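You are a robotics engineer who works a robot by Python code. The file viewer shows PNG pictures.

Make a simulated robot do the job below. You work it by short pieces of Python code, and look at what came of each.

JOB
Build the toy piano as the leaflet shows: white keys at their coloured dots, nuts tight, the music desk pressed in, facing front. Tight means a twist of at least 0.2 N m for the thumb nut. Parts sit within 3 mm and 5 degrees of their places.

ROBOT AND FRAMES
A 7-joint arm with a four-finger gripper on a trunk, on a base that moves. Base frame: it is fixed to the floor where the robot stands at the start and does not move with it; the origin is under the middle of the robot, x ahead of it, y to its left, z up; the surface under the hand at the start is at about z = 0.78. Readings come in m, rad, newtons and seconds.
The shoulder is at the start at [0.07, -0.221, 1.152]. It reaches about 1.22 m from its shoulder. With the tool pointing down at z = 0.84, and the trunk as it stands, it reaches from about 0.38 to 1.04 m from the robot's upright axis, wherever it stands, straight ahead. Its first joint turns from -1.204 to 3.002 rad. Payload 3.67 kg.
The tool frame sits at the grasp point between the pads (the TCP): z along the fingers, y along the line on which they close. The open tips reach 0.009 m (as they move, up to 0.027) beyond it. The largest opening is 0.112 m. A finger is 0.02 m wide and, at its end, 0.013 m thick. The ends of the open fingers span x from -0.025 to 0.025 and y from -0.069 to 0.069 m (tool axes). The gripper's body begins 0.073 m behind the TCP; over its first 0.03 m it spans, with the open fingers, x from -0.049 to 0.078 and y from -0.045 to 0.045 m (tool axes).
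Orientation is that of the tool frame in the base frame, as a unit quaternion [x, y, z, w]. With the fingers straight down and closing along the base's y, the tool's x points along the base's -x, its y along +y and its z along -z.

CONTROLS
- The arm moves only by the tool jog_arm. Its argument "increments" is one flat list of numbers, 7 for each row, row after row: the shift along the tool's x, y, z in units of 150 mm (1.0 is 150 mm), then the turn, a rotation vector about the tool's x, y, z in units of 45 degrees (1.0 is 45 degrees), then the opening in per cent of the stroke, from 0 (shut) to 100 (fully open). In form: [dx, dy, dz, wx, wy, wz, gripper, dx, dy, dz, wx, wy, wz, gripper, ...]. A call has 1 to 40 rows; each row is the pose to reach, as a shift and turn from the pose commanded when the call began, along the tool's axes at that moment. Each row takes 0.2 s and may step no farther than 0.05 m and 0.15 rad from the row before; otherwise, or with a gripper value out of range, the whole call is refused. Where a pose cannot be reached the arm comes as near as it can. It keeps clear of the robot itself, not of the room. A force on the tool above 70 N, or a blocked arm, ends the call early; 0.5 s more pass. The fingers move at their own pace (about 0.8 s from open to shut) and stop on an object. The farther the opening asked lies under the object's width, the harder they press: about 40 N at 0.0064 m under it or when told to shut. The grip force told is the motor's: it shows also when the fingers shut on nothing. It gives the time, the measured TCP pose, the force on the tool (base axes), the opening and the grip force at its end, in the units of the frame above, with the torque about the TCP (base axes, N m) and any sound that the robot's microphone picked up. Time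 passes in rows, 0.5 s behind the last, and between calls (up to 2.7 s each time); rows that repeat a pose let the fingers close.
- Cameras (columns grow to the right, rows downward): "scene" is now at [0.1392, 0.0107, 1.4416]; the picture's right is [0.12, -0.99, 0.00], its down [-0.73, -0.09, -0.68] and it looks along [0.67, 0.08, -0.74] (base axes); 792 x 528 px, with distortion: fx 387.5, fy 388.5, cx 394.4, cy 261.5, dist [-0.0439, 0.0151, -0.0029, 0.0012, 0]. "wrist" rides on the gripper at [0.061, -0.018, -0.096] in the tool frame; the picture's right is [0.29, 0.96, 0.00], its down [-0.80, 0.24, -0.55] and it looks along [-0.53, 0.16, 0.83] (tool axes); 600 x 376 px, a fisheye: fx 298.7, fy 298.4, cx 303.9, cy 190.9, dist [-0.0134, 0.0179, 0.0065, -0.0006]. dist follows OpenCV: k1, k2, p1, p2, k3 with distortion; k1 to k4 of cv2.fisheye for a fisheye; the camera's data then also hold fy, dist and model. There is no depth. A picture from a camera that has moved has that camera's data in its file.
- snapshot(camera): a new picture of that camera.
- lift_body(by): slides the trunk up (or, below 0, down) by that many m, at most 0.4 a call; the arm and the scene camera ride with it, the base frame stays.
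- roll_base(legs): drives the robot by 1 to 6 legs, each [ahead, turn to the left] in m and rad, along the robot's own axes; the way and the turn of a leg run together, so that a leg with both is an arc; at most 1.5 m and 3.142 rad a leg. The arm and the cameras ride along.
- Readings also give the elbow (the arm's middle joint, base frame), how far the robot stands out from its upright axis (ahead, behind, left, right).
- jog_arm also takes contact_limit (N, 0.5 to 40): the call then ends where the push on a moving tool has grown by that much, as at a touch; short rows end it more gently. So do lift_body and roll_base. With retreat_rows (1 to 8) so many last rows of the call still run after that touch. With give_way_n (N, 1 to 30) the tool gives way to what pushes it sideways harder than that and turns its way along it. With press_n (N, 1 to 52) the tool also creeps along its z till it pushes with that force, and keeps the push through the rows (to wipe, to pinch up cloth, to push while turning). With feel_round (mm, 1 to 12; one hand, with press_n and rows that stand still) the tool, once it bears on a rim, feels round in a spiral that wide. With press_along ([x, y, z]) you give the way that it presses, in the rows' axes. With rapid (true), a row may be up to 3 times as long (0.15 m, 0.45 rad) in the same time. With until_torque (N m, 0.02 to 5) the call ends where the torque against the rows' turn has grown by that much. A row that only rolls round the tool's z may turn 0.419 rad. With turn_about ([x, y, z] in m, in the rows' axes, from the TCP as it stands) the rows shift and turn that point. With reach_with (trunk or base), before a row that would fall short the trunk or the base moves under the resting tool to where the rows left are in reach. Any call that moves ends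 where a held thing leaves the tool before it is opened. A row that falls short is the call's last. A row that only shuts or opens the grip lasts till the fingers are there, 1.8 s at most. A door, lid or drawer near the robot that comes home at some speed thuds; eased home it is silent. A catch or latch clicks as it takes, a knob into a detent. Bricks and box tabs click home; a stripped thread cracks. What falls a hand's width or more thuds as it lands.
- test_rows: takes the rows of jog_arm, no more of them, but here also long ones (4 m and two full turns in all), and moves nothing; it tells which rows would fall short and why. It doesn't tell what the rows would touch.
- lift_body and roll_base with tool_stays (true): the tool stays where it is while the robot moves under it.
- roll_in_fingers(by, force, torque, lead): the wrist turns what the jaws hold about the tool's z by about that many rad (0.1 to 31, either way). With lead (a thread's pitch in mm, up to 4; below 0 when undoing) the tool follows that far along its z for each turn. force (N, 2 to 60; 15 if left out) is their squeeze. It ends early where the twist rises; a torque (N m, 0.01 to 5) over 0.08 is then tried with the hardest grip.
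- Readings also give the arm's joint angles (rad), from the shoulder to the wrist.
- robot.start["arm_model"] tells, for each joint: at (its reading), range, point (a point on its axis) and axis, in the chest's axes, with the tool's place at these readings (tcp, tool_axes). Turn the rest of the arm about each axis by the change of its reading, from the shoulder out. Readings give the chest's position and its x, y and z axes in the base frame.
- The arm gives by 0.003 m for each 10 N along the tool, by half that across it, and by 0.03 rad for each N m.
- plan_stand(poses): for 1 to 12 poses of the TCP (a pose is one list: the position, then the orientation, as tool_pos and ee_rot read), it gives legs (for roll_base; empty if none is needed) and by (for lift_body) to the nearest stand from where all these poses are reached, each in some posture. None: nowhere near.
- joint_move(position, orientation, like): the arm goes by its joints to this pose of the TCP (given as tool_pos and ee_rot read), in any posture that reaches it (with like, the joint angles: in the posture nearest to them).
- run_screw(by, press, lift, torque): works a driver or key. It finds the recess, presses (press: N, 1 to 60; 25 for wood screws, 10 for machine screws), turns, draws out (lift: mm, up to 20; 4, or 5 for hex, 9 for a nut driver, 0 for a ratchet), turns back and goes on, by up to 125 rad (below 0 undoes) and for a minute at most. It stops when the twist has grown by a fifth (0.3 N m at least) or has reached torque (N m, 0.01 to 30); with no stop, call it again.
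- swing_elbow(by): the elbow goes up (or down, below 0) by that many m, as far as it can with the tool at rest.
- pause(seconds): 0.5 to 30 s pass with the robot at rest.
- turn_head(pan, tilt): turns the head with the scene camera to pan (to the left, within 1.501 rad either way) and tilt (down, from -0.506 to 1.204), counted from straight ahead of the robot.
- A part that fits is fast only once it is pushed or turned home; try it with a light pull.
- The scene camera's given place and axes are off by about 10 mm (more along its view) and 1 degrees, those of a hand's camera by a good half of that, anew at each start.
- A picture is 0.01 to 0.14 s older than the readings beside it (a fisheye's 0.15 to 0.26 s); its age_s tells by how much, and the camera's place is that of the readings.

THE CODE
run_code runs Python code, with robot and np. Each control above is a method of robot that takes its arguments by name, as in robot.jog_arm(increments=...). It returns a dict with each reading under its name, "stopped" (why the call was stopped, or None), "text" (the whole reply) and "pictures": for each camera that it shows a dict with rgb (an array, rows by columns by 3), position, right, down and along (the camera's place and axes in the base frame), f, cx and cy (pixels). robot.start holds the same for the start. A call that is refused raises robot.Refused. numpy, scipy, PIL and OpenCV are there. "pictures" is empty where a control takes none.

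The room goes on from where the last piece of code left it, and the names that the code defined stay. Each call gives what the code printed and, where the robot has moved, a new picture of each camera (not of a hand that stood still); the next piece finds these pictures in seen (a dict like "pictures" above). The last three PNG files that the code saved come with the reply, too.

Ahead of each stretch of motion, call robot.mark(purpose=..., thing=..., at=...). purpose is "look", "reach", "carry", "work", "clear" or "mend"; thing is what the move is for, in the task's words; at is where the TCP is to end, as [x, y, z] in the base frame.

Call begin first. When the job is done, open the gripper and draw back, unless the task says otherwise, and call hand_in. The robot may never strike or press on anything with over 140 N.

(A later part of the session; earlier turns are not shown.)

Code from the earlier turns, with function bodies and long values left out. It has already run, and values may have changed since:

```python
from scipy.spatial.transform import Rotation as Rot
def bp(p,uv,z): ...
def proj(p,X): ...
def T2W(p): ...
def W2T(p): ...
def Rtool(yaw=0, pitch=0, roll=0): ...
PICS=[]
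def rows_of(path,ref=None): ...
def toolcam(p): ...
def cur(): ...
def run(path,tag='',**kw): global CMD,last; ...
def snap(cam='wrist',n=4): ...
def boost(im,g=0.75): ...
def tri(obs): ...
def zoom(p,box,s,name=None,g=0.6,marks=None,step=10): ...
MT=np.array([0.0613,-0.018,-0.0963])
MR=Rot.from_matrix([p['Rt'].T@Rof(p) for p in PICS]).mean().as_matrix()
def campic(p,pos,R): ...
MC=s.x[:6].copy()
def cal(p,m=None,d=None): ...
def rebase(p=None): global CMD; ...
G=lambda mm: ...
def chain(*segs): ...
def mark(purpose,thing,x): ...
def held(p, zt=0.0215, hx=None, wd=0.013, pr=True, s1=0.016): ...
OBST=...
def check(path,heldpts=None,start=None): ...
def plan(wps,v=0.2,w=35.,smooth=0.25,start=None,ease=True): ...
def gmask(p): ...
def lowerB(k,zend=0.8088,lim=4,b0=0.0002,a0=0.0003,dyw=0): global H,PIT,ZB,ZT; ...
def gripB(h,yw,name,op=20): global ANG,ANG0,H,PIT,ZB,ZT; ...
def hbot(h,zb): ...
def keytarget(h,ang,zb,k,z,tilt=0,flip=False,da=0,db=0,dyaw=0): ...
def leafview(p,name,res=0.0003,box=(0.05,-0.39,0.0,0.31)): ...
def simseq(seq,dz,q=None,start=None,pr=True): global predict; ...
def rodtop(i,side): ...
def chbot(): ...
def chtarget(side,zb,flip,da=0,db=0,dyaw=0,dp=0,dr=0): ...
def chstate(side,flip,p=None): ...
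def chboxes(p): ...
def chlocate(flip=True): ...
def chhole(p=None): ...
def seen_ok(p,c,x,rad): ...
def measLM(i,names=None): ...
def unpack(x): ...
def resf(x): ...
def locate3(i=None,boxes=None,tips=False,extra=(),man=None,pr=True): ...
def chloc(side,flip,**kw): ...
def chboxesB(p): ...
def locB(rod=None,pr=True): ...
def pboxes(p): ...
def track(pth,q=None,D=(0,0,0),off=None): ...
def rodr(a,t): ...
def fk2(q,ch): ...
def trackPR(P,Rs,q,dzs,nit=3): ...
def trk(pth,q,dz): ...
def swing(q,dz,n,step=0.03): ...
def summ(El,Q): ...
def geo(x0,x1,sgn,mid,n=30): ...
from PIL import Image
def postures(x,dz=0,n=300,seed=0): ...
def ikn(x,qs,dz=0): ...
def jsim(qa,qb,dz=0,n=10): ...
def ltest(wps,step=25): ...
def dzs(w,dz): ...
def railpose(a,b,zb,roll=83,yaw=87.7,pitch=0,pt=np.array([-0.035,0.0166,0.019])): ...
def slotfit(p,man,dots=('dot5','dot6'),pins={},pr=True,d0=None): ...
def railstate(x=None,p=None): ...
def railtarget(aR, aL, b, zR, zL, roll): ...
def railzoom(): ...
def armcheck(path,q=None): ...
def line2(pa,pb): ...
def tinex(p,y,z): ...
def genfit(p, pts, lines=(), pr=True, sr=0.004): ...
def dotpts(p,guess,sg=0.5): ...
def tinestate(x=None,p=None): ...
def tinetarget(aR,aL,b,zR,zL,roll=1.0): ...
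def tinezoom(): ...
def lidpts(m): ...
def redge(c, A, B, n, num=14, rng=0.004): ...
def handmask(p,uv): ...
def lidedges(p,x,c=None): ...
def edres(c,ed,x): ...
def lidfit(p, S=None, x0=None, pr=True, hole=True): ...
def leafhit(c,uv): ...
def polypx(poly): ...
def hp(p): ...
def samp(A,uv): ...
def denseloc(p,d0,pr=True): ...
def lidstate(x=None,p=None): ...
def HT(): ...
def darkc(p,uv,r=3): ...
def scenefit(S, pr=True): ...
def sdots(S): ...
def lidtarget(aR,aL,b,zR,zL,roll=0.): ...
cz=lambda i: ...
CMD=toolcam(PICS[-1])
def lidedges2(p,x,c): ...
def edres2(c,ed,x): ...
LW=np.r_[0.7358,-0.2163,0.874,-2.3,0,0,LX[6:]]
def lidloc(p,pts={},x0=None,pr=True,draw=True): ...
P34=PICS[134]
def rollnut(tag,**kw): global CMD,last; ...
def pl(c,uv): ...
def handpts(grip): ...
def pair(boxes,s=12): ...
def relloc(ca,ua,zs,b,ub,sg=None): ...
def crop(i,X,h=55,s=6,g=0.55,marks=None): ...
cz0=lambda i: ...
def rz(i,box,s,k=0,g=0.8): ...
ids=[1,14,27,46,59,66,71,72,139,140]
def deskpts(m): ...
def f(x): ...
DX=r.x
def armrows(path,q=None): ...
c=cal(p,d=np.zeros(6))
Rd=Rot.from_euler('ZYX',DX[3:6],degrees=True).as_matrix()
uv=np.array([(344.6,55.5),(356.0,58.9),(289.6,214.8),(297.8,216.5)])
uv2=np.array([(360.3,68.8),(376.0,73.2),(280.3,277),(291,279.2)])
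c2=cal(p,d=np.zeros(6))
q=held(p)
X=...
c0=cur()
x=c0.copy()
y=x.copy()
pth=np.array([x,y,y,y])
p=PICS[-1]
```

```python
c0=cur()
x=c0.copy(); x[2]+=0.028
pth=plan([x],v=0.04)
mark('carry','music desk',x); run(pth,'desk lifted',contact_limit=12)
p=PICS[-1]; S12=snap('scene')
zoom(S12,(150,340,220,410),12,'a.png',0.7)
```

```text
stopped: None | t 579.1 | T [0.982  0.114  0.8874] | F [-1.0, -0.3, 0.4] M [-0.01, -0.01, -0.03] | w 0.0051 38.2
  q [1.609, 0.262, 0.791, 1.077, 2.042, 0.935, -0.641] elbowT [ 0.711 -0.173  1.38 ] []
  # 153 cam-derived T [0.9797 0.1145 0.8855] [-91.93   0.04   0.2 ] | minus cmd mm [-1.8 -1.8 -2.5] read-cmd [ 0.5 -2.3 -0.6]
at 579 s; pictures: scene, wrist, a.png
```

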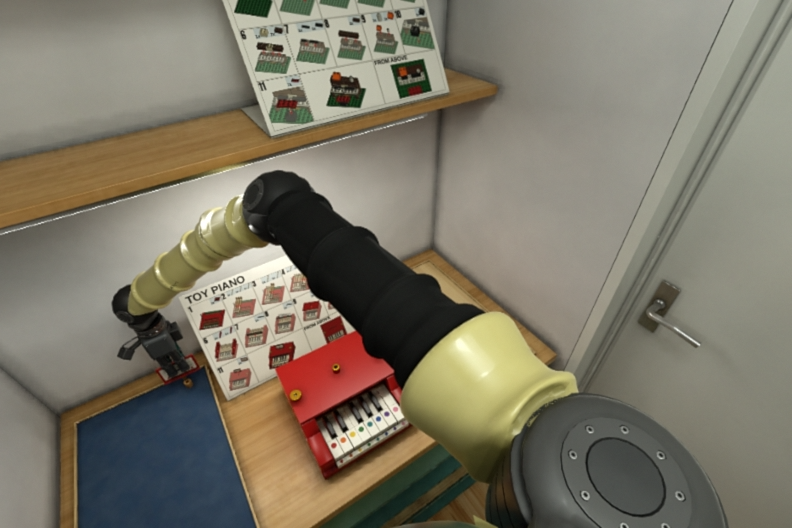

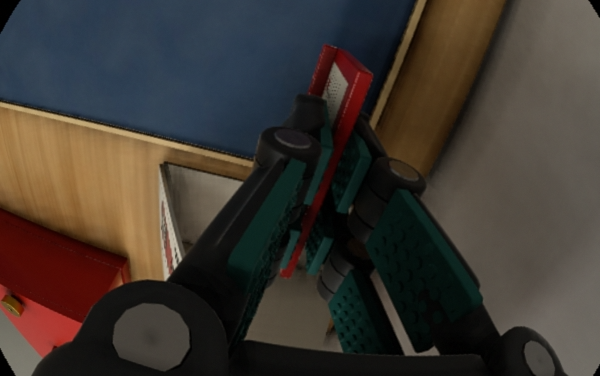

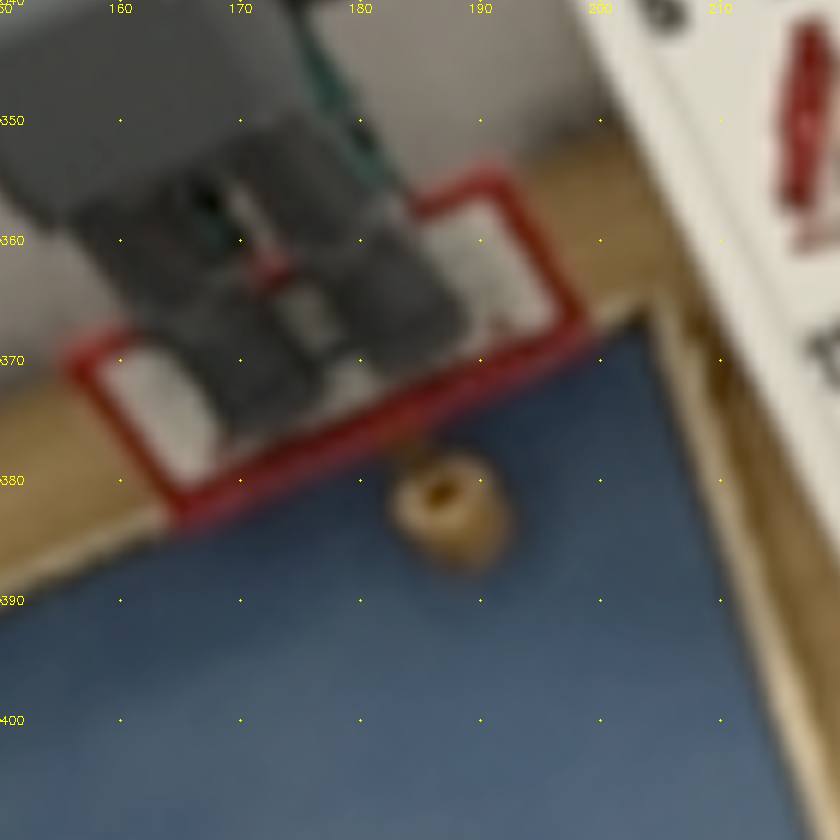

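```python
DP=np.array([(x_,y_,z_) for x_ in(-0.045,-0.02,0,0.02,0.046) for y_ in(-0.009,0.003) for z_ in(-0.007,0.02,0.047)]+[(x_,y_,z_) for x_ in(-0.005,0.005) for y_ in(-0.005,0.005) for z_ in(0.055,0.07)])
OBST.pop('desk',None); rebase()
pth=plan([[0.86,0.112,0.897,-92,0,0,0],[0.785,0.06,0.965,-92,0,0,0],[0.742,-0.04,0.99,-92.2,0,0,0],[0.7335,-0.2182,0.99,-92.4,0,0,0],[0.7335,-0.2182,0.976,-92.4,0,0,0,0.05]],v=0.2)
check(pth,DP); armrows(pth); print(robot.test_rows(increments=rows_of(pth,CMD))['text'])
```

```text
rows 18 clearance mm: {'hand-leaflet': (25, 1.4), 'held-leaflet': (28, 2.6), 'held-rodL': (34, 11.8), 'held-lid': (13, 18.0)}
elbow end [ 0.583 -0.488  1.567] min v -0.489 max u 0.710 q end [ 2.2   0.84  0.27  2.06  1.62  0.69 -0.35] limit margin [0.75 0.67 1.79 0.44 0.83 1.09 2.39]
0 [0.968 0.114 0.887] elbow [ 0.71  -0.179  1.388] wrist [0.97  0.114 1.109] {'shelf': np.float64(0.031), 'leaflet': np.float64(0.048)}
1 [0.934 0.114 0.89 ] elbow [ 0.71  -0.19   1.409] wrist [0.936 0.113 1.112] {'shelf': np.float64(0.028), 'leaflet': np.float64(0.068)}
2 [0.897 0.113 0.893] elbow [ 0.709 -0.197  1.431] wrist [0.899 0.113 1.116] {'shelf': np.float64(0.029), 'leaflet': np.float64(0.096)}
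3 [0.862 0.109 0.901] elbow [ 0.706 -0.204  1.454] wrist [0.863 0.108 1.123] {'shelf': np.float64(0.032), 'leaflet': np.float64(0.125)}
4 [0.835 0.094 0.92 ] elbow [ 0.701 -0.22   1.481] wrist [0.836 0.094 1.142] {'shelf': np.float64(0.035), 'leaflet': np.float64(0.151)}
5 [0.81  0.077 0.943] elbow [ 0.694 -0.238  1.509] wrist [0.811 0.077 1.165] {'shelf': np.float64(0.04), 'leaflet': np.float64(0.179)}
6 [0.787 0.057 0.962] elbow [ 0.686 -0.258  1.534] wrist [0.788 0.057 1.184] {'shelf': np.float64(0.048), 'leaflet': np.float64(0.206)}
7 [0.77  0.026 0.973] elbow [ 0.676 -0.285  1.551] wrist [0.772 0.026 1.196] {'shelf': np.float64(0.058), 'leaflet': np.float64(0.224)}
8 [ 0.756 -0.008  0.982] elbow [ 0.665 -0.314  1.564] wrist [ 0.757 -0.008  1.204] {'shelf': np.float64(0.067), 'leaflet': np.float64(0.24)}
9 [ 0.744 -0.043  0.989] elbow [ 0.653 -0.344  1.574] wrist [ 0.746 -0.043  1.211] {'shelf': np.float64(0.077), 'leaflet': np.float64(0.252)}
10 [ 0.74 -0.08  0.99] elbow [ 0.64  -0.376  1.578] wrist [ 0.742 -0.08   1.212] {'shelf': np.float64(0.083), 'leaflet': np.float64(0.255)}
11 [ 0.738 -0.117  0.99 ] elbow [ 0.626 -0.408  1.578] wrist [ 0.74  -0.117  1.212] {'shelf': np.float64(0.089), 'leaflet': np.float64(0.256)}
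12 [ 0.737 -0.155  0.99 ] elbow [ 0.609 -0.44   1.578] wrist [ 0.738 -0.155  1.212] {'shelf': np.float64(0.095), 'leaflet': np.float64(0.256)}
13 [ 0.735 -0.192  0.99 ] elbow [ 0.59  -0.471  1.576] wrist [ 0.736 -0.192  1.212] {'shelf': np.float64(0.102), 'leaflet': np.float64(0.256)}
14 [ 0.734 -0.215  0.986] elbow [ 0.579 -0.489  1.573] wrist [ 0.735 -0.215  1.208] {'shelf': np.float64(0.107), 'leaflet': np.float64(0.255)}
15 [ 0.733 -0.218  0.979] elbow [ 0.582 -0.489  1.568] wrist [ 0.735 -0.218  1.201] {'shelf': np.float64(0.109), 'leaflet': np.float64(0.251)}
16 [ 0.734 -0.218  0.976] elbow [ 0.583 -0.488  1.567] wrist [ 0.735 -0.218  1.198] {'shelf': np.float64(0.11), 'leaflet': np.float64(0.25)}
17 [ 0.734 -0.218  0.976] elbow [ 0.583 -0.488  1.567] wrist [ 0.735 -0.218  1.198] {'shelf': np.float64(0.11), 'leaflet': np.float64(0.25)}
every row is in reach
at 579 s; pictures: scene, wrist
```

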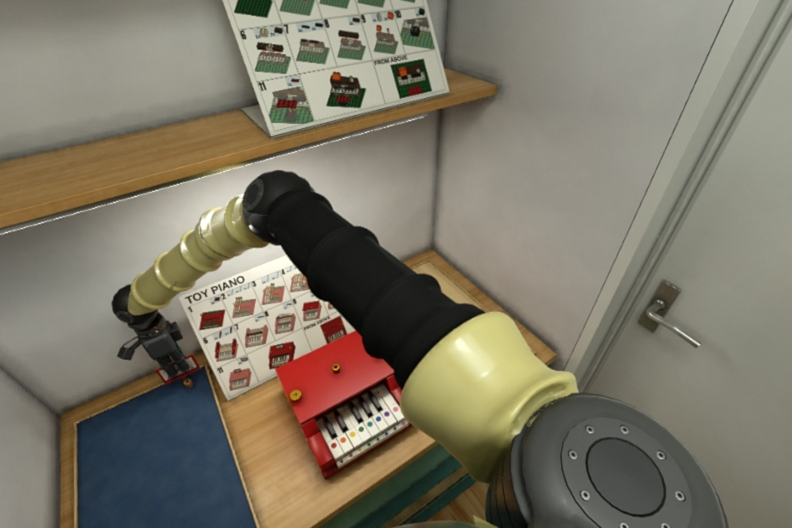

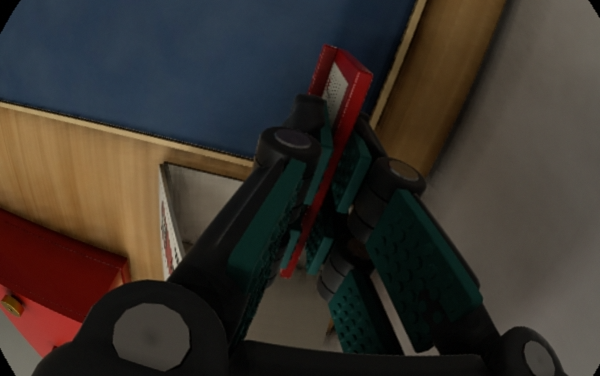

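```python
pth=plan([[0.86,0.112,0.899,-92,0,0,0],[0.785,0.06,0.965,-92,0,0,0],[0.742,-0.04,0.988,-92.2,0,0,0],[0.7335,-0.2182,0.985,-92.4,0,0,0],[0.7335,-0.2182,0.973,-92.4,0,0,0,0.05]],v=0.2)
mark('carry','music desk',pth[-1]); run(pth,'desk hover')
p=PICS[-1]; S13=snap('scene')
Image.fromarray(boost(p['rgb'],0.7)).resize((1500,940),Image.LANCZOS).save('b.png')
zoom(S13,(290,310,380,400),10,'a.png',0.7)
```

```text
stopped: None | t 582.8 | T [ 0.7349 -0.2176  0.9719] | F [0.3, 0.1, 0.3] M [0.02, -0.01, -0.03] | w 0.0051 38.1
  q [2.201, 0.81, 0.246, 2.058, 1.641, 0.661, -0.354] elbowT [ 0.591 -0.478  1.572] []
  # 154 cam-derived T [ 0.7343 -0.2179  0.972 ] [-92.41   0.11   0.09] | minus cmd mm [ 0.8  0.3 -1. ] read-cmd [ 1.4  0.6 -1.1]
at 583 s; pictures: scene, wrist, b.png, a.png
```

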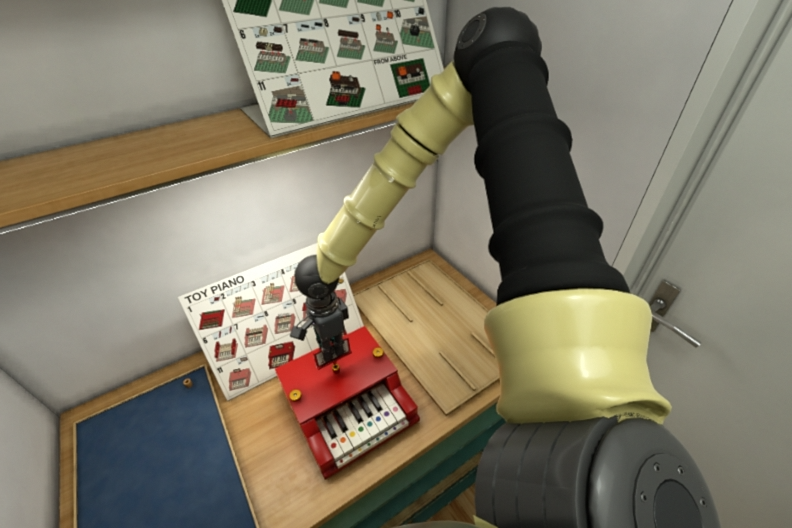

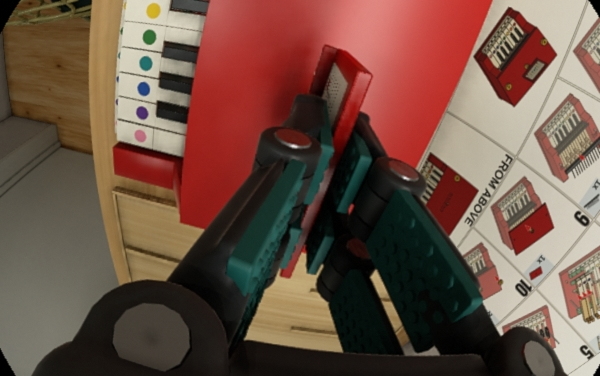

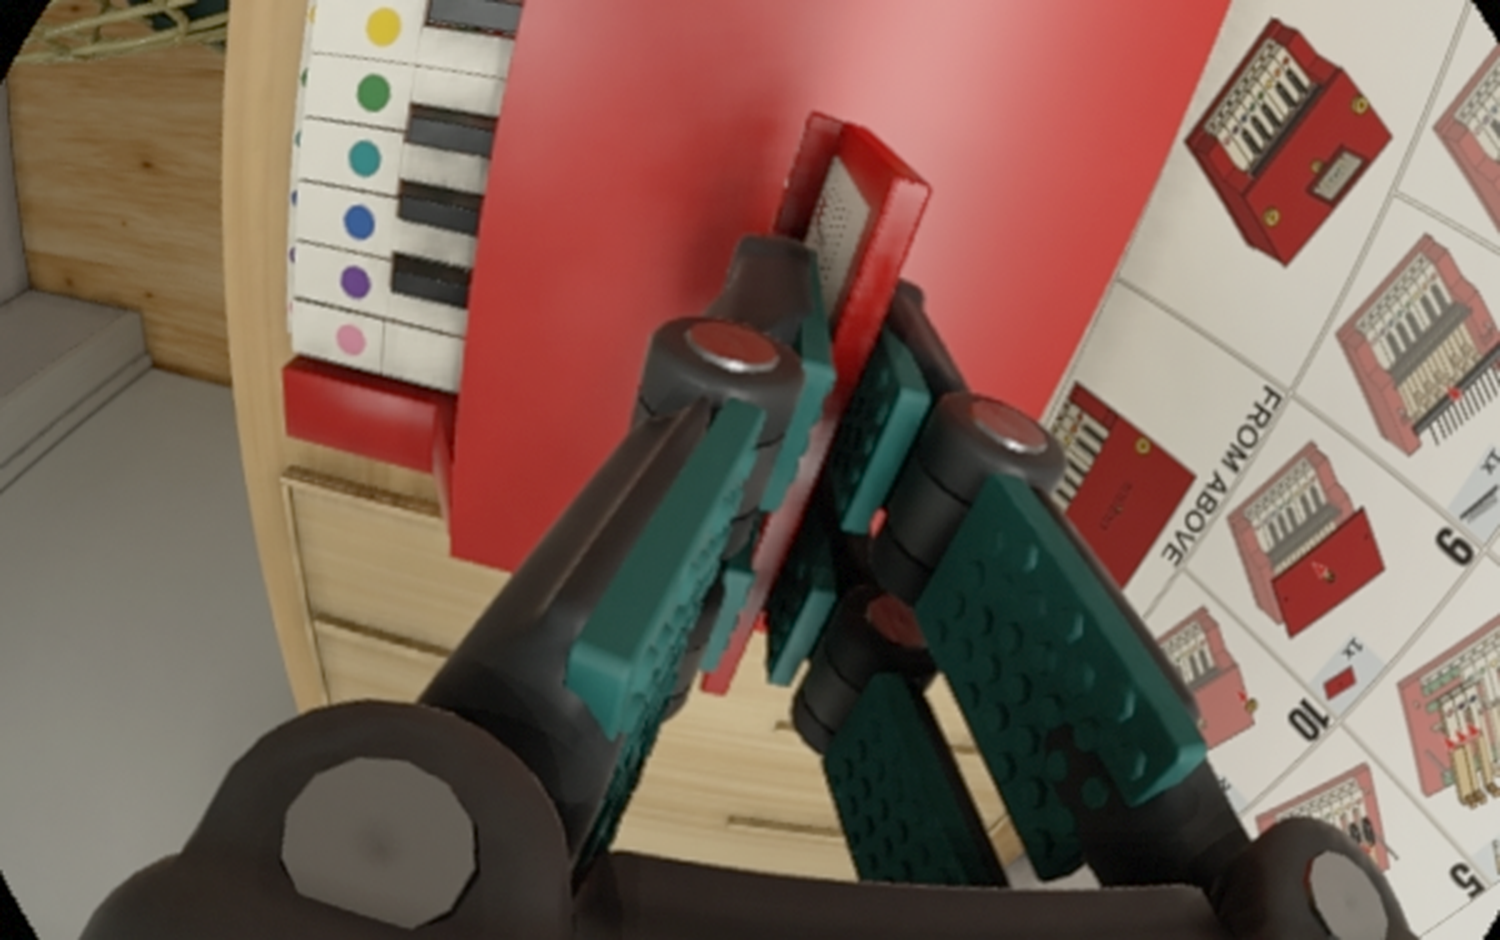

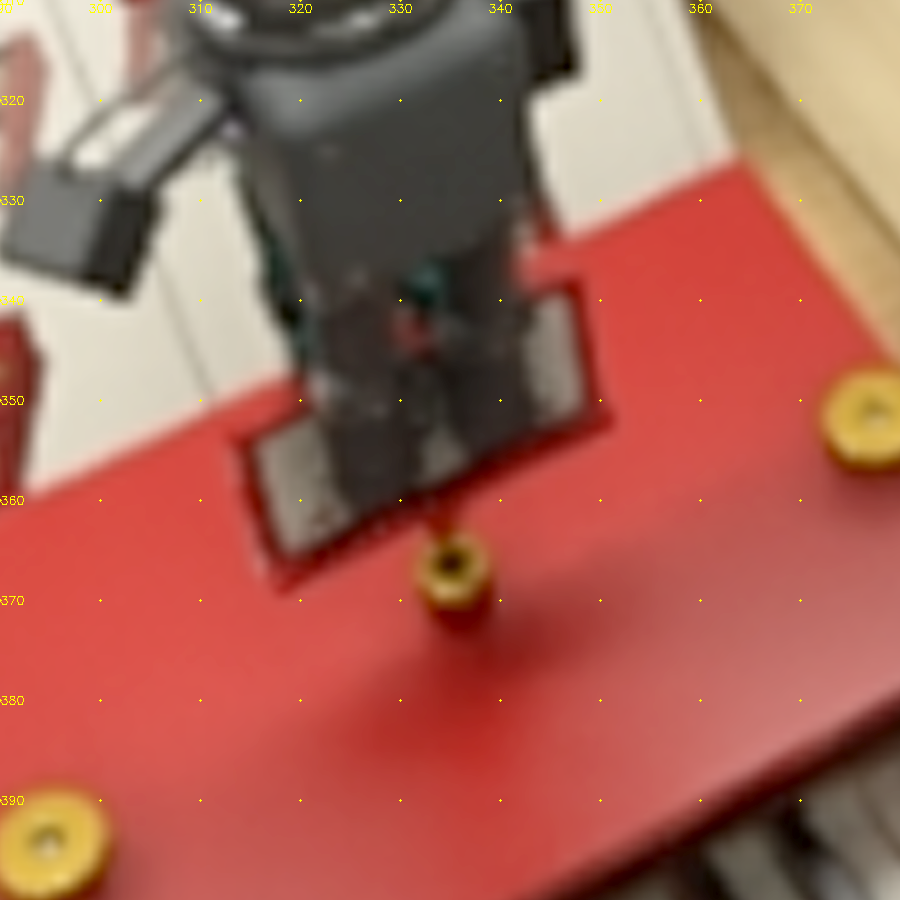

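```python
p=PICS[154]
Image.fromarray(np.hstack([zoom(p,(165,205,205,245),12,None,0.7,step=5),zoom(p,(320,38,380,98),8,None,0.6,step=5),zoom(p,(262,238,322,298),8,None,0.6,step=5)])).save('a.png')
P=lidloc(p,x0=P34['lid']); print(lidpts(LW[6:]))
```

```text
{'F': 12, 'B': 22, 'L': 0, 'R': 5} rms 0.55 lid [ 0.7338 -0.2175  0.8746 -2.7183 -0.0125 -0.0391] 
 in tool mm: {'tR': [-111.2, -16.1, 85.6], 'tL': [112.5, -14.9, 85.3], 'S': [0.6, -0.4, 79.9]} 
 T: {'tR': [0.7134, -0.3285, 0.8867], 'tL': [0.724, -0.1051, 0.8865], 'S': [0.7338, -0.2175, 0.892]}
{'S': (0, 0, np.float64(0.017465492506934945)), 'hR': (np.float64(-0.015074436787014384), np.float64(-0.11183553631118452), 0), 'hL': (np.float64(-0.015074436787014384), np.float64(0.11183553631118452), 0), 'BL': (np.float64(0.08948471269297881), np.float64(0.12947788328437893), 0), 'BR': (np.float64(0.08948471269297881), np.float64(-0.12947788328437893), 0), 'FL': (np.float64(-0.07937774933864679), np.float64(0.12947788328437893), 0), 'FR': (np.float64(-0.07937774933864679), np.float64(-0.12947788328437893), 0)}
at 583 s; pictures: a.png, c.png
```

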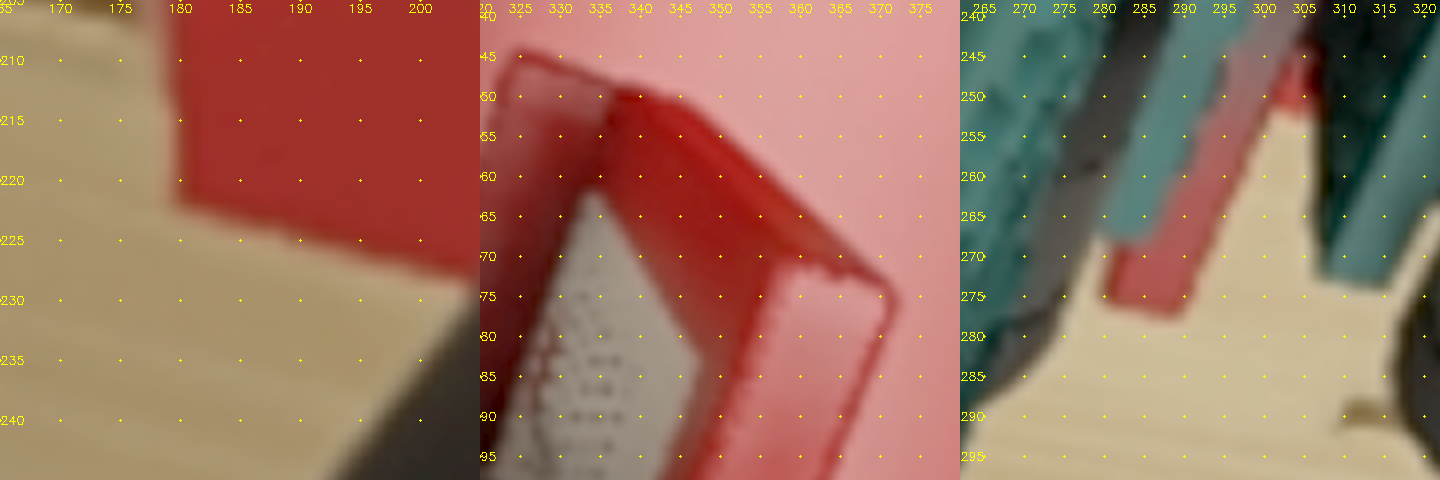

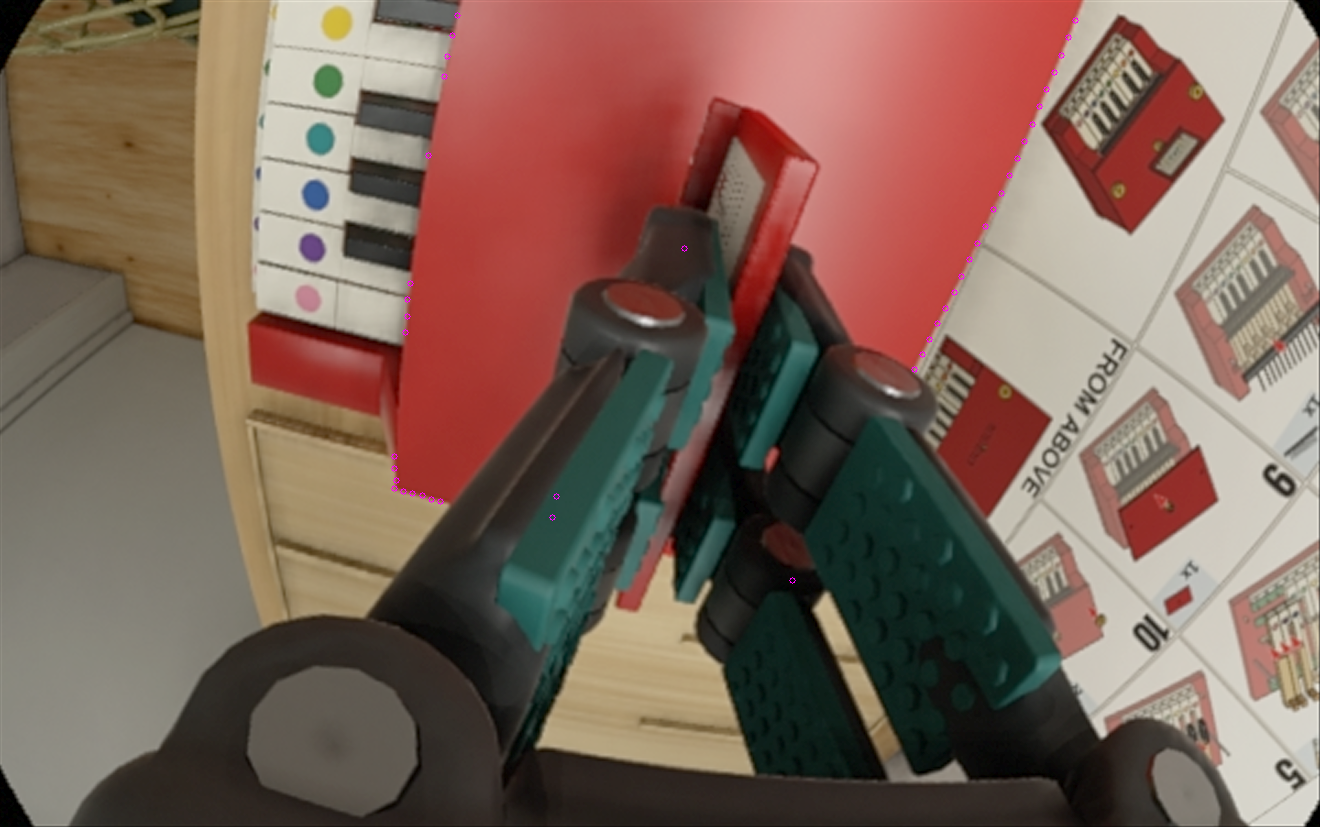

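```python
q=held(p); uv3=np.array([(358.2,69.6),(373.3,73.8),(279.5,276.6),(289.9,278.8)])
for z in(-0.008,-0.007):
    X=bp(q,uv3,z); d=X[:2].mean(0)-X[2:].mean(0); print(z,(X.mean(0)*1e3).round(2),'len %.1f'%(np.linalg.norm(d)*1e3),'ang %.2f'%np.degrees(np.arctan2(d[1],d[0])))
a=PICS[142]; ca=cal(a,d=np.zeros(6))
da=dotpts(a,{3:(144,162),4:(144,182),5:(144,200),6:(145,218),7:(145,233)})
db=dotpts(p,{3:(149,37),4:(146,63),5:(143,88),6:(142,112),7:(140,135)})
t,R=relloc(ca,[d[2] for d in da],[0.8227]*5,p,[d[2] for d in db]); Sx=bp(ca,[[282.0,261.7]],0.8925)[0]; print('dots only',((Sx-t)@R*1e3).round(1))
P=lidloc(p,pts={'FR':(179.7,222.3)},x0=p['lid'],draw=False)
```

```text
-0.008 [ 1.22 -0.15 -8.  ] len 87.8 ang 0.12
-0.007 [ 0.56  0.1  -7.  ] len 88.9 ang 0.12
res [[0.0, 0.0], [-0.1, 0.0], [0.0, -0.1], [-0.0, -0.0], [0.0, 0.1]] d [ 0.4 -2.6  2.4] [-0.07  0.01  0.08]
dots only [ 2.5 -1.2 81.9]
{'F': 12, 'B': 22, 'L': 0, 'R': 5} rms 0.61 lid [ 0.7338 -0.2176  0.8746 -2.646  -0.0026  0.0271] 
 in tool mm: {'tR': [-111.3, -15.9, 85.7], 'tL': [112.4, -15.0, 85.2], 'S': [0.5, -0.4, 79.9]} 
 T: {'tR': [0.7136, -0.3286, 0.8865], 'tL': [0.7239, -0.1052, 0.8866], 'S': [0.7338, -0.2176, 0.8921]}
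at 583 s; pictures: none, as the robot has not moved
```

```python
rebase(); c0=cur(); print(c0)
tg=c0[:2]+np.array([-0.0004,-0.0003])
pth=chain(([[tg[0],tg[1],c0[2]-0.005,-92.55,0,0,0],[tg[0],tg[1],c0[2]-0.030,-92.55,0,0,0]],dict(v=0.02)))
mark('carry','music desk',pth[-1]); run(pth,'desk in',contact_limit=6)
p=PICS[-1]; S13=snap('scene')
P=lidloc(p,x0=PICS[154]['lid'],draw=False)
zoom(S13,(300,320,370,390),12,'a.png',0.7)
```

```text
[  0.7343  -0.2179   0.972  -92.413    0.1092   0.0882   0.    ]
stopped: stopped in row 10: the force on the tool changed by as much as was asked; the commanded pose now lies on the row's line, as far along as the tool got | t 585.3 | T [ 0.7349 -0.2182  0.947 ] | F [1.2, 2.0, -3.7] M [-0.02, -0.07, -0.01] | w 0.0051 38.3
  q [2.149, 0.798, 0.248, 2.042, 1.59, 0.621, -0.311] elbowT [ 0.598 -0.469  1.56 ] ['heard: snap']
time_s: 585.3
tool_pos: [0.7666, -0.0005, 0.947]
ee_rot: [0.615, 0.789, 0.002, 0.0]
force: [1.2, 2.0, -3.7]
moment: [-0.02, -0.07, -0.01]
gripper_width: 0.0051
gripper_force: 38.3
joint angles: [2.149, 0.798, 0.248, 2.042, 1.59, 0.621, -0.311]
elbow: [0.7067, -0.2802, 1.5595]
joints allow a turn about the tool's z of: [4.189, -2.618]
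trunk travel left (down, up): [-0.834, 0.006]
robot x, y, heading: [0.0613, 0.0179, 0.54]
stands out: [0.66, 0.28, 0.3, 0.686]
chest position: [0.0649, 0.0168, 1.3855]
chest axes: [[0.856, 0.517, -0.0005], [-0.517, 0.856, 0.0007], [0.0008, -0.0003, 1.0]]
head pan, tilt: [-0.852, 0.7]
heard: snap
stopped in row 10: the force on the tool changed by as much as was asked; the commanded pose now lies on the row's line, as far along as the tool got
  # 155 cam-derived T [ 0.735  -0.2178  0.9461] [-92.47  -0.06  -0.27] | minus cmd mm [0. 0. 0.] read-cmd [-0.1 -0.4  0.9]
{'F': 13, 'B': 17, 'L': 0, 'R': 5} rms 0.59 lid [ 0.735  -0.2171  0.8748 -2.6616 -0.0284 -0.016 ] 
 in tool mm: {'tR': [-111.1, -15.7, 59.1], 'tL': [112.6, -14.9, 59.4], 'S': [0.7, -0.2, 53.8]} 
 T: {'tR': [0.7148, -0.3281, 0.8869], 'tL': [0.7252, -0.1047, 0.8868], 'S': [0.735, -0.2171, 0.8923]}
at 585 s; pictures: scene, wrist, a.png
```

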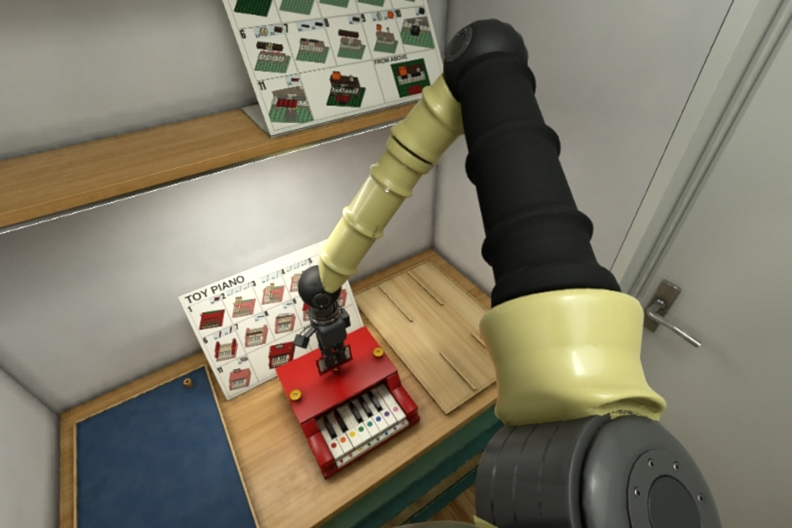

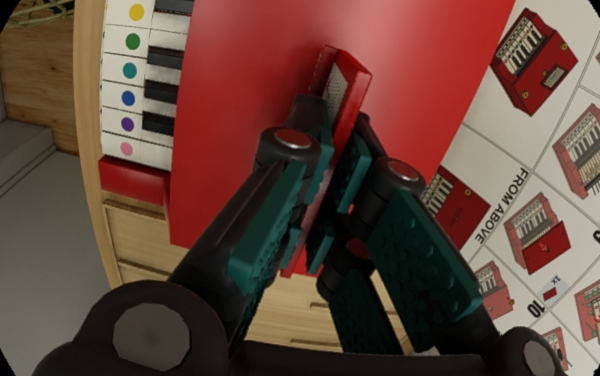

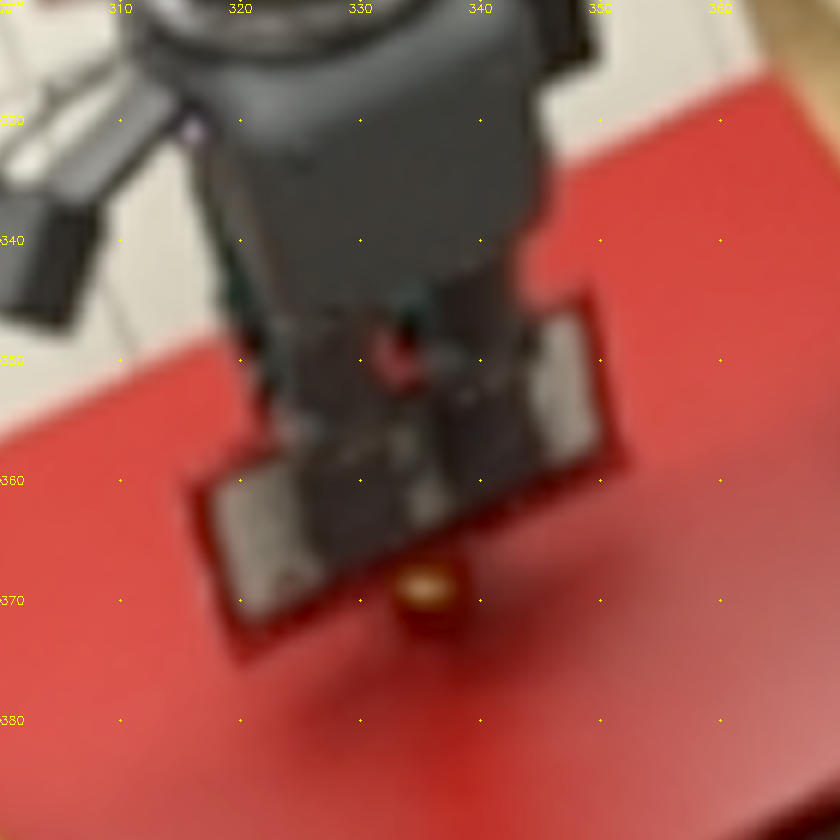

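```python
c0=cur(); print(c0)
pth=np.array([np.r_[c0[:2],c0[2]-d,c0[3:]] for d in(0.001,0.002,0.003,0.004,0.0045,0.0045,0.0045)])
mark('work','music desk',pth[-1]); run(pth,'desk pressed',contact_limit=18)
p=PICS[-1]; P=lidloc(p,x0=PICS[155]['lid'],draw=False)
Image.fromarray(np.hstack([zoom(PICS[154],(320,38,380,98),10,None,0.6,step=5),zoom(p,(320,38,380,98),10,None,0.6,step=5)])).save('a.png')
```

```text
[  0.735   -0.2178   0.9461 -92.4692  -0.0633  -0.2725   0.    ]
stopped: None | t 586.9 | T [ 0.7349 -0.2181  0.947 ] | F [1.6, -2.0, 11.1] M [-0.08, 0.0, 0.0] | w 0.0051 38.6
  q [2.145, 0.796, 0.25, 2.039, 1.592, 0.621, -0.312] elbowT [ 0.599 -0.466  1.559] ['mean force: [1.85, -1.57, 11.67]']
  # 156 cam-derived T [ 0.7349 -0.2177  0.9462] [-92.47  -0.02  -0.32] | minus cmd mm [-0.1  0.1  4.6] read-cmd [-0.  -0.3  5.4]
{'F': 13, 'B': 18, 'L': 0, 'R': 5} rms 0.72 lid [ 0.735  -0.2171  0.8749 -2.6562 -0.0546 -0.0432] 
 in tool mm: {'tR': [-111.1, -15.7, 59.1], 'tL': [112.5, -15.0, 59.3], 'S': [0.7, -0.2, 53.8]} 
 T: {'tR': [0.7147, -0.3281, 0.887], 'tL': [0.7251, -0.1046, 0.8868], 'S': [0.7349, -0.2171, 0.8924]}
at 587 s; pictures: scene, wrist, a.png
```

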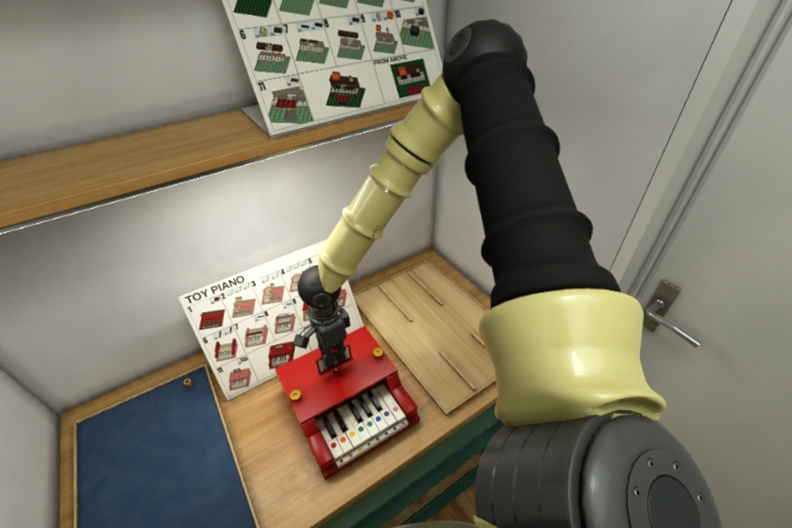

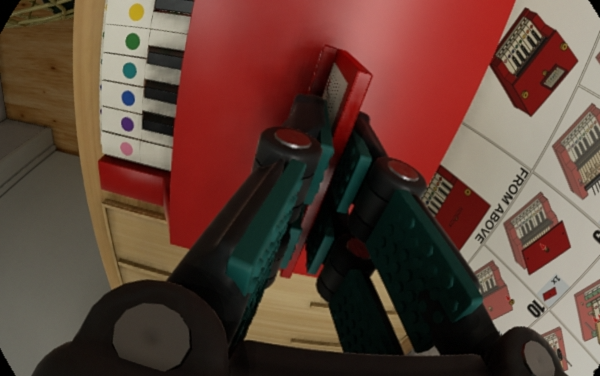

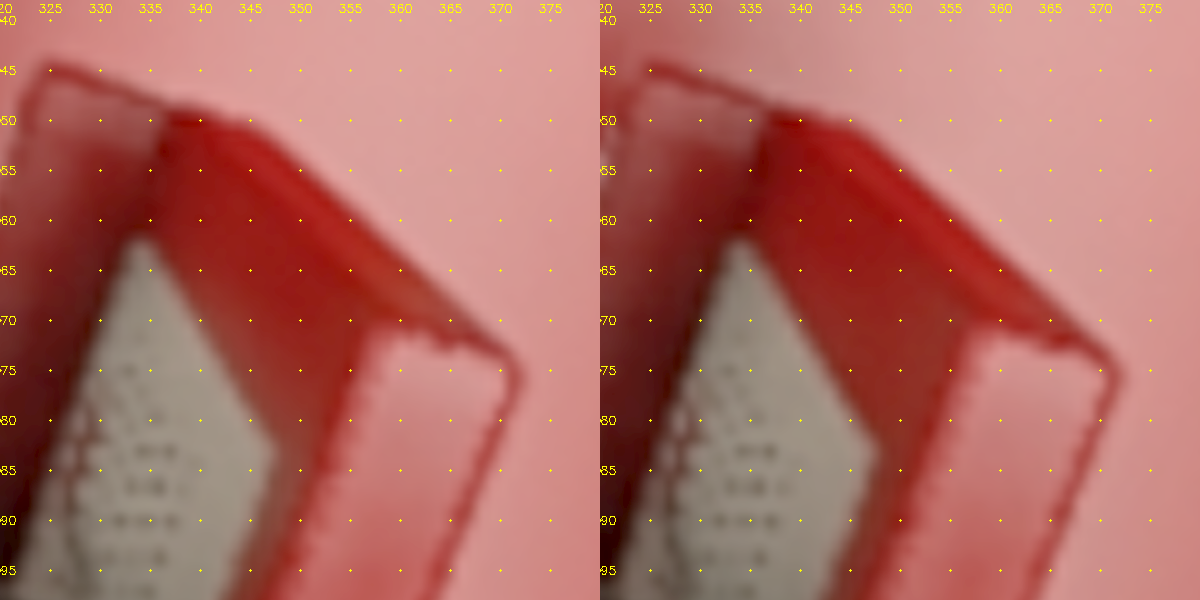

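```python
j=ids.index(46); c46=cal(PICS[46],d=DX[21+6*j:27+6*j]); A=Rd@np.array([DX[17],DX[18],0])+DX[:3]
for z in(0.802,0.803,0.804,0.805,0.806): print(z,(np.linalg.norm(W2T(bp(c46,[(551.2,200.2),(549,204),(554,197)],z))[:,:2]-A[:2],axis=1)*1e3).round(1))
c0=cur()
pth=np.array([np.r_[c0[:2],c0[2]+d,c0[3:]] for d in(0.0015,0.003,0.004,0.0046,0.0046,0.0046,0.0046)])
mark('work','music desk',pth[-1]); run(pth,'desk pulled')
p=PICS[-1]; P=lidloc(p,x0=PICS[155]['lid'],draw=False)
Image.fromarray(np.hstack([zoom(PICS[156],(320,38,380,98),10,None,0.6,step=5),zoom(p,(320,38,380,98),10,None,0.6,step=5)])).save('a.png')
```

```text
0.802 [3.3 5.2 3.6]
0.803 [4.8 5.9 4.9]
0.804 [6.2 6.8 6.4]
0.805 [7.7 7.9 7.8]
0.806 [9.2 9.1 9.3]
stopped: None | t 588.3 | T [ 0.7349 -0.2181  0.947 ] | F [0.7, 0.3, -1.3] M [0.01, -0.07, -0.01] | w 0.0051 38.0
  q [2.149, 0.798, 0.248, 2.04, 1.59, 0.621, -0.311] elbowT [ 0.597 -0.469  1.556] ['mean force: [0.76, 0.79, -1.96]']
  # 157 cam-derived T [ 0.735  -0.2178  0.9461] [-92.47  -0.06  -0.28] | minus cmd mm [ 0.  -0.  -0.1] read-cmd [-0.  -0.3  0.8]
{'F': 13, 'B': 17, 'L': 0, 'R': 5} rms 0.46 lid [ 0.735  -0.2172  0.8748 -2.6579 -0.0404 -0.0017] 
 in tool mm: {'tR': [-111.2, -15.7, 59.1], 'tL': [112.4, -15.0, 59.4], 'S': [0.6, -0.2, 53.9]} 
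 T: {'tR': [0.7148, -0.3282, 0.8868], 'tL': [0.7251, -0.1048, 0.8868], 'S': [0.735, -0.2172, 0.8923]}
at 588 s; pictures: scene, wrist, a.png
```

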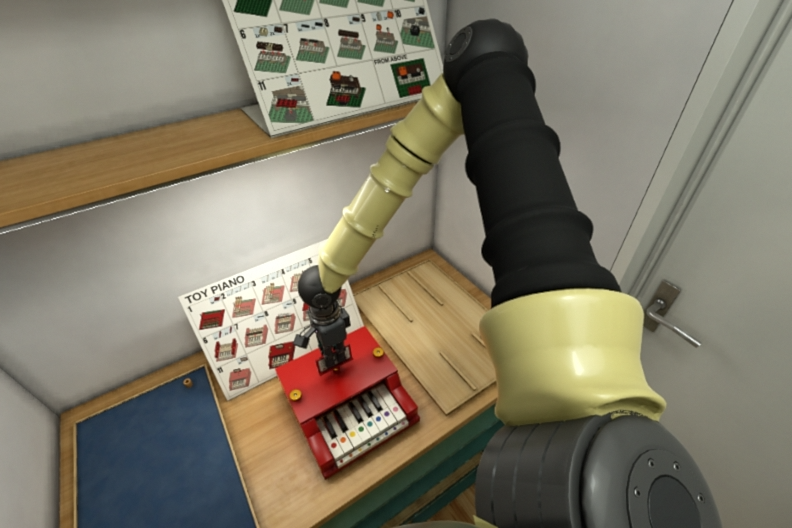

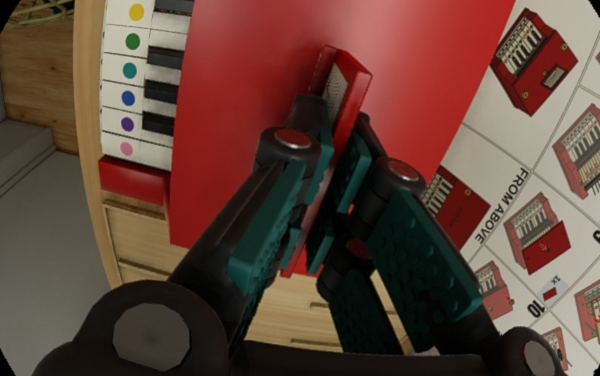

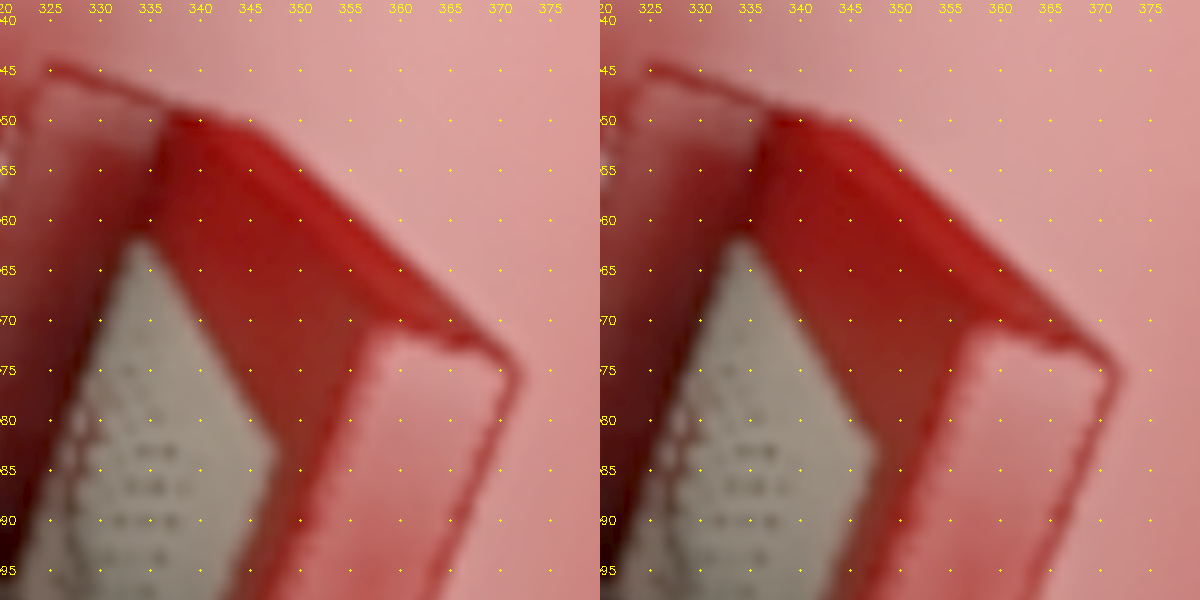

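```python
c0=cur(); print(c0)
pts=np.array([[0.735,-0.2172,0.8923],[0.735,-0.173,0.954],[0.735,-0.261,0.954],[0.725,-0.105,0.888],[0.715,-0.328,0.888],[0.58,-0.11,0.823],[0.572,-0.31,0.823]])
for e in([0.60,-0.27,1.0,-92],[0.58,-0.27,1.0,-92],[0.60,-0.24,1.01,-92],[0.58,-0.29,1.02,-92]):
    t=T2W(np.array(e[:3])); R=Rtool(e[3],0,0); c_=campic(p,t+R@(MT+MC[:3]),R@Rot.from_rotvec(MC[3:6]).as_matrix()@MR); print(e,proj(c_,T2W(pts)).round().tolist())
go=G(34); x=c0.copy(); x[2]-=0.0005
pth=chain(([x],dict(v=0.02)),('grip',go,2),([[c0[0],c0[1],0.992,c0[3],0,0,go,0.1],[0.69,-0.232,1.01,-92,0,0,go],[0.58,-0.27,1.01,-92,0,0,go]],dict(v=0.2)))
print(pth.round(3)); check(pth); armcheck(pth); print(robot.test_rows(increments=rows_of(pth,CMD))['text'])
```

```text
[  0.735   -0.2178   0.9462 -92.4692  -0.0633  -0.2725   0.    ]
[0.6, -0.27, 1.0, -92] [[498.0, 93.0], [578.0, 59.0], [516.0, 182.0], [533.0, -43.0], [420.0, 199.0], [335.0, -95.0], [269.0, 112.0]]
[0.58, -0.27, 1.0, -92] [[515.0, 102.0], [595.0, 73.0], [534.0, 188.0], [551.0, -29.0], [438.0, 203.0], [359.0, -88.0], [290.0, 117.0]]
[0.6, -0.24, 1.01, -92] [[476.0, 121.0], [549.0, 98.0], [487.0, 209.0], [514.0, -9.0], [403.0, 218.0], [325.0, -62.0], [264.0, 136.0]]
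[0.58, -0.29, 1.02, -92] [[510.0, 74.0], [584.0, 40.0], [532.0, 150.0], [541.0, -48.0], [440.0, 174.0], [361.0, -100.0], [296.0, 92.0]]
[[  0.735  -0.218   0.946 -92.469  -0.063  -0.273   0.   ]
 [  0.735  -0.218   0.946 -92.469  -0.063  -0.273   0.   ]
 [  0.735  -0.218   0.946 -92.469  -0.063  -0.273  30.303]
 [  0.735  -0.218   0.946 -92.469  -0.063  -0.273  30.303]
 [  0.735  -0.218   0.951 -92.469  -0.056  -0.242  30.303]
 [  0.735  -0.218   0.966 -92.469  -0.035  -0.151  30.303]
 [  0.733  -0.218   0.984 -92.451  -0.012  -0.052  30.303]
 [  0.716  -0.224   0.999 -92.277  -0.001  -0.004  30.303]
 [  0.685  -0.234   1.008 -92.049   0.      0.     30.303]
 [  0.652  -0.245   1.01  -92.      0.      0.     30.303]
 [  0.618  -0.257   1.01  -92.      0.      0.     30.303]
 [  0.59   -0.267   1.01  -92.      0.      0.     30.303]
 [  0.581  -0.27    1.01  -92.      0.      0.     30.303]
 [  0.58   -0.27    1.01  -92.      0.      0.     30.303]]
rows 14 clearance mm: {'hand-lid': (25, 2.4)}
elbow end [ 0.492 -0.564  1.604] min v -0.564 max u 0.602 q end [ 2.53  0.97 -0.07  2.41  1.33  0.71 -0.15] limit margin [0.44 1.2  2.32 0.1  1.21 1.3  2.64]
forearm clearance {'shelf': (np.float64(0.106), 6)}
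every row is in reach
at 588 s; pictures: scene, wrist
```

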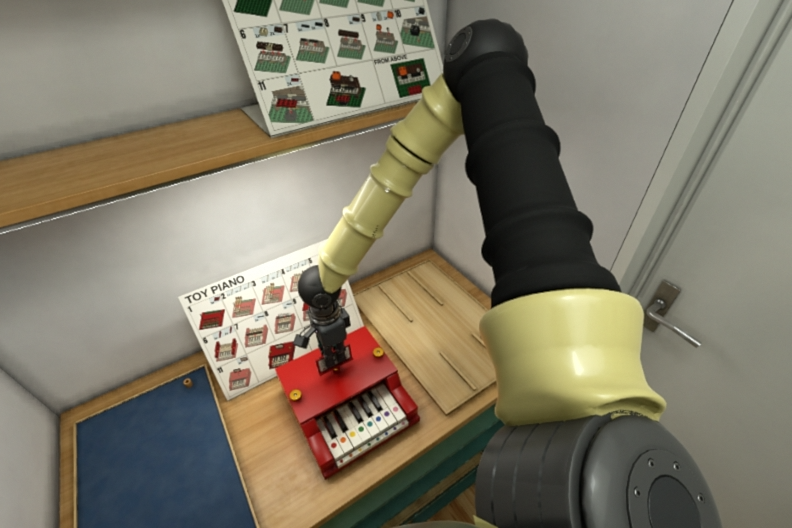

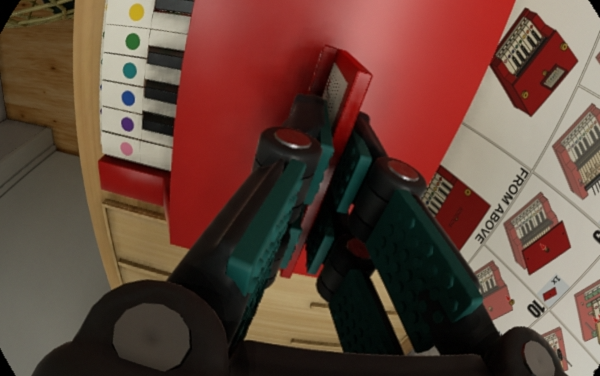

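```python
x=c0.copy(); x[2]-=0.0005; x[6]=go
pth=np.vstack([np.array([x,x,x]),plan([[c0[0],c0[1],1.0,c0[3],0,0,go,0.1],[0.70,-0.22,1.012,-92,0,0,go],[0.61,-0.225,1.008,-92,0,0,go]],v=0.2,start=x)])
print(pth[:,:3].round(3)); armcheck(pth)
mark('clear','music desk',pth[-1]); run(pth,'final')
p=PICS[-1]; S14=snap('scene')
Image.fromarray(boost(p['rgb'],0.7)).resize((1500,940),Image.LANCZOS).save('b.png')
zoom(S14,(260,310,440,490),5.5,'a.png',0.7,step=0)
```

```text
[[ 0.735 -0.218  0.946]
 [ 0.735 -0.218  0.946]
 [ 0.735 -0.218  0.946]
 [ 0.735 -0.218  0.951]
 [ 0.735 -0.218  0.968]
 [ 0.735 -0.218  0.986]
 [ 0.723 -0.219  1.002]
 [ 0.69  -0.221  1.01 ]
 [ 0.654 -0.223  1.01 ]
 [ 0.621 -0.224  1.009]
 [ 0.611 -0.225  1.008]
 [ 0.61  -0.225  1.008]]
elbow end [ 0.538 -0.519  1.605] min v -0.519 max u 0.602 q end [ 2.39  0.88  0.1   2.36  1.39  0.69 -0.09] limit margin [0.58 1.2  2.32 0.15 1.21 1.31 2.64]
forearm clearance {'shelf': (np.float64(0.105), 5)}
stopped: None | t 591.4 | T [ 0.6099 -0.2257  1.0091] | F [-0.6, -0.2, 0.5] M [-0.02, -0.05, -0.05] | w 0.034 0.1
  q [2.391, 0.874, 0.096, 2.361, 1.395, 0.686, -0.096] elbowT [ 0.539 -0.519  1.606] []
  # 158 cam-derived T [ 0.6098 -0.2256  1.0085] [-92.03  -0.06   0.18] | minus cmd mm [-0.2 -0.6  0.5] read-cmd [-0.1 -0.7  1.1]
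at 591 s; pictures: scene, wrist, b.png, a.png
```

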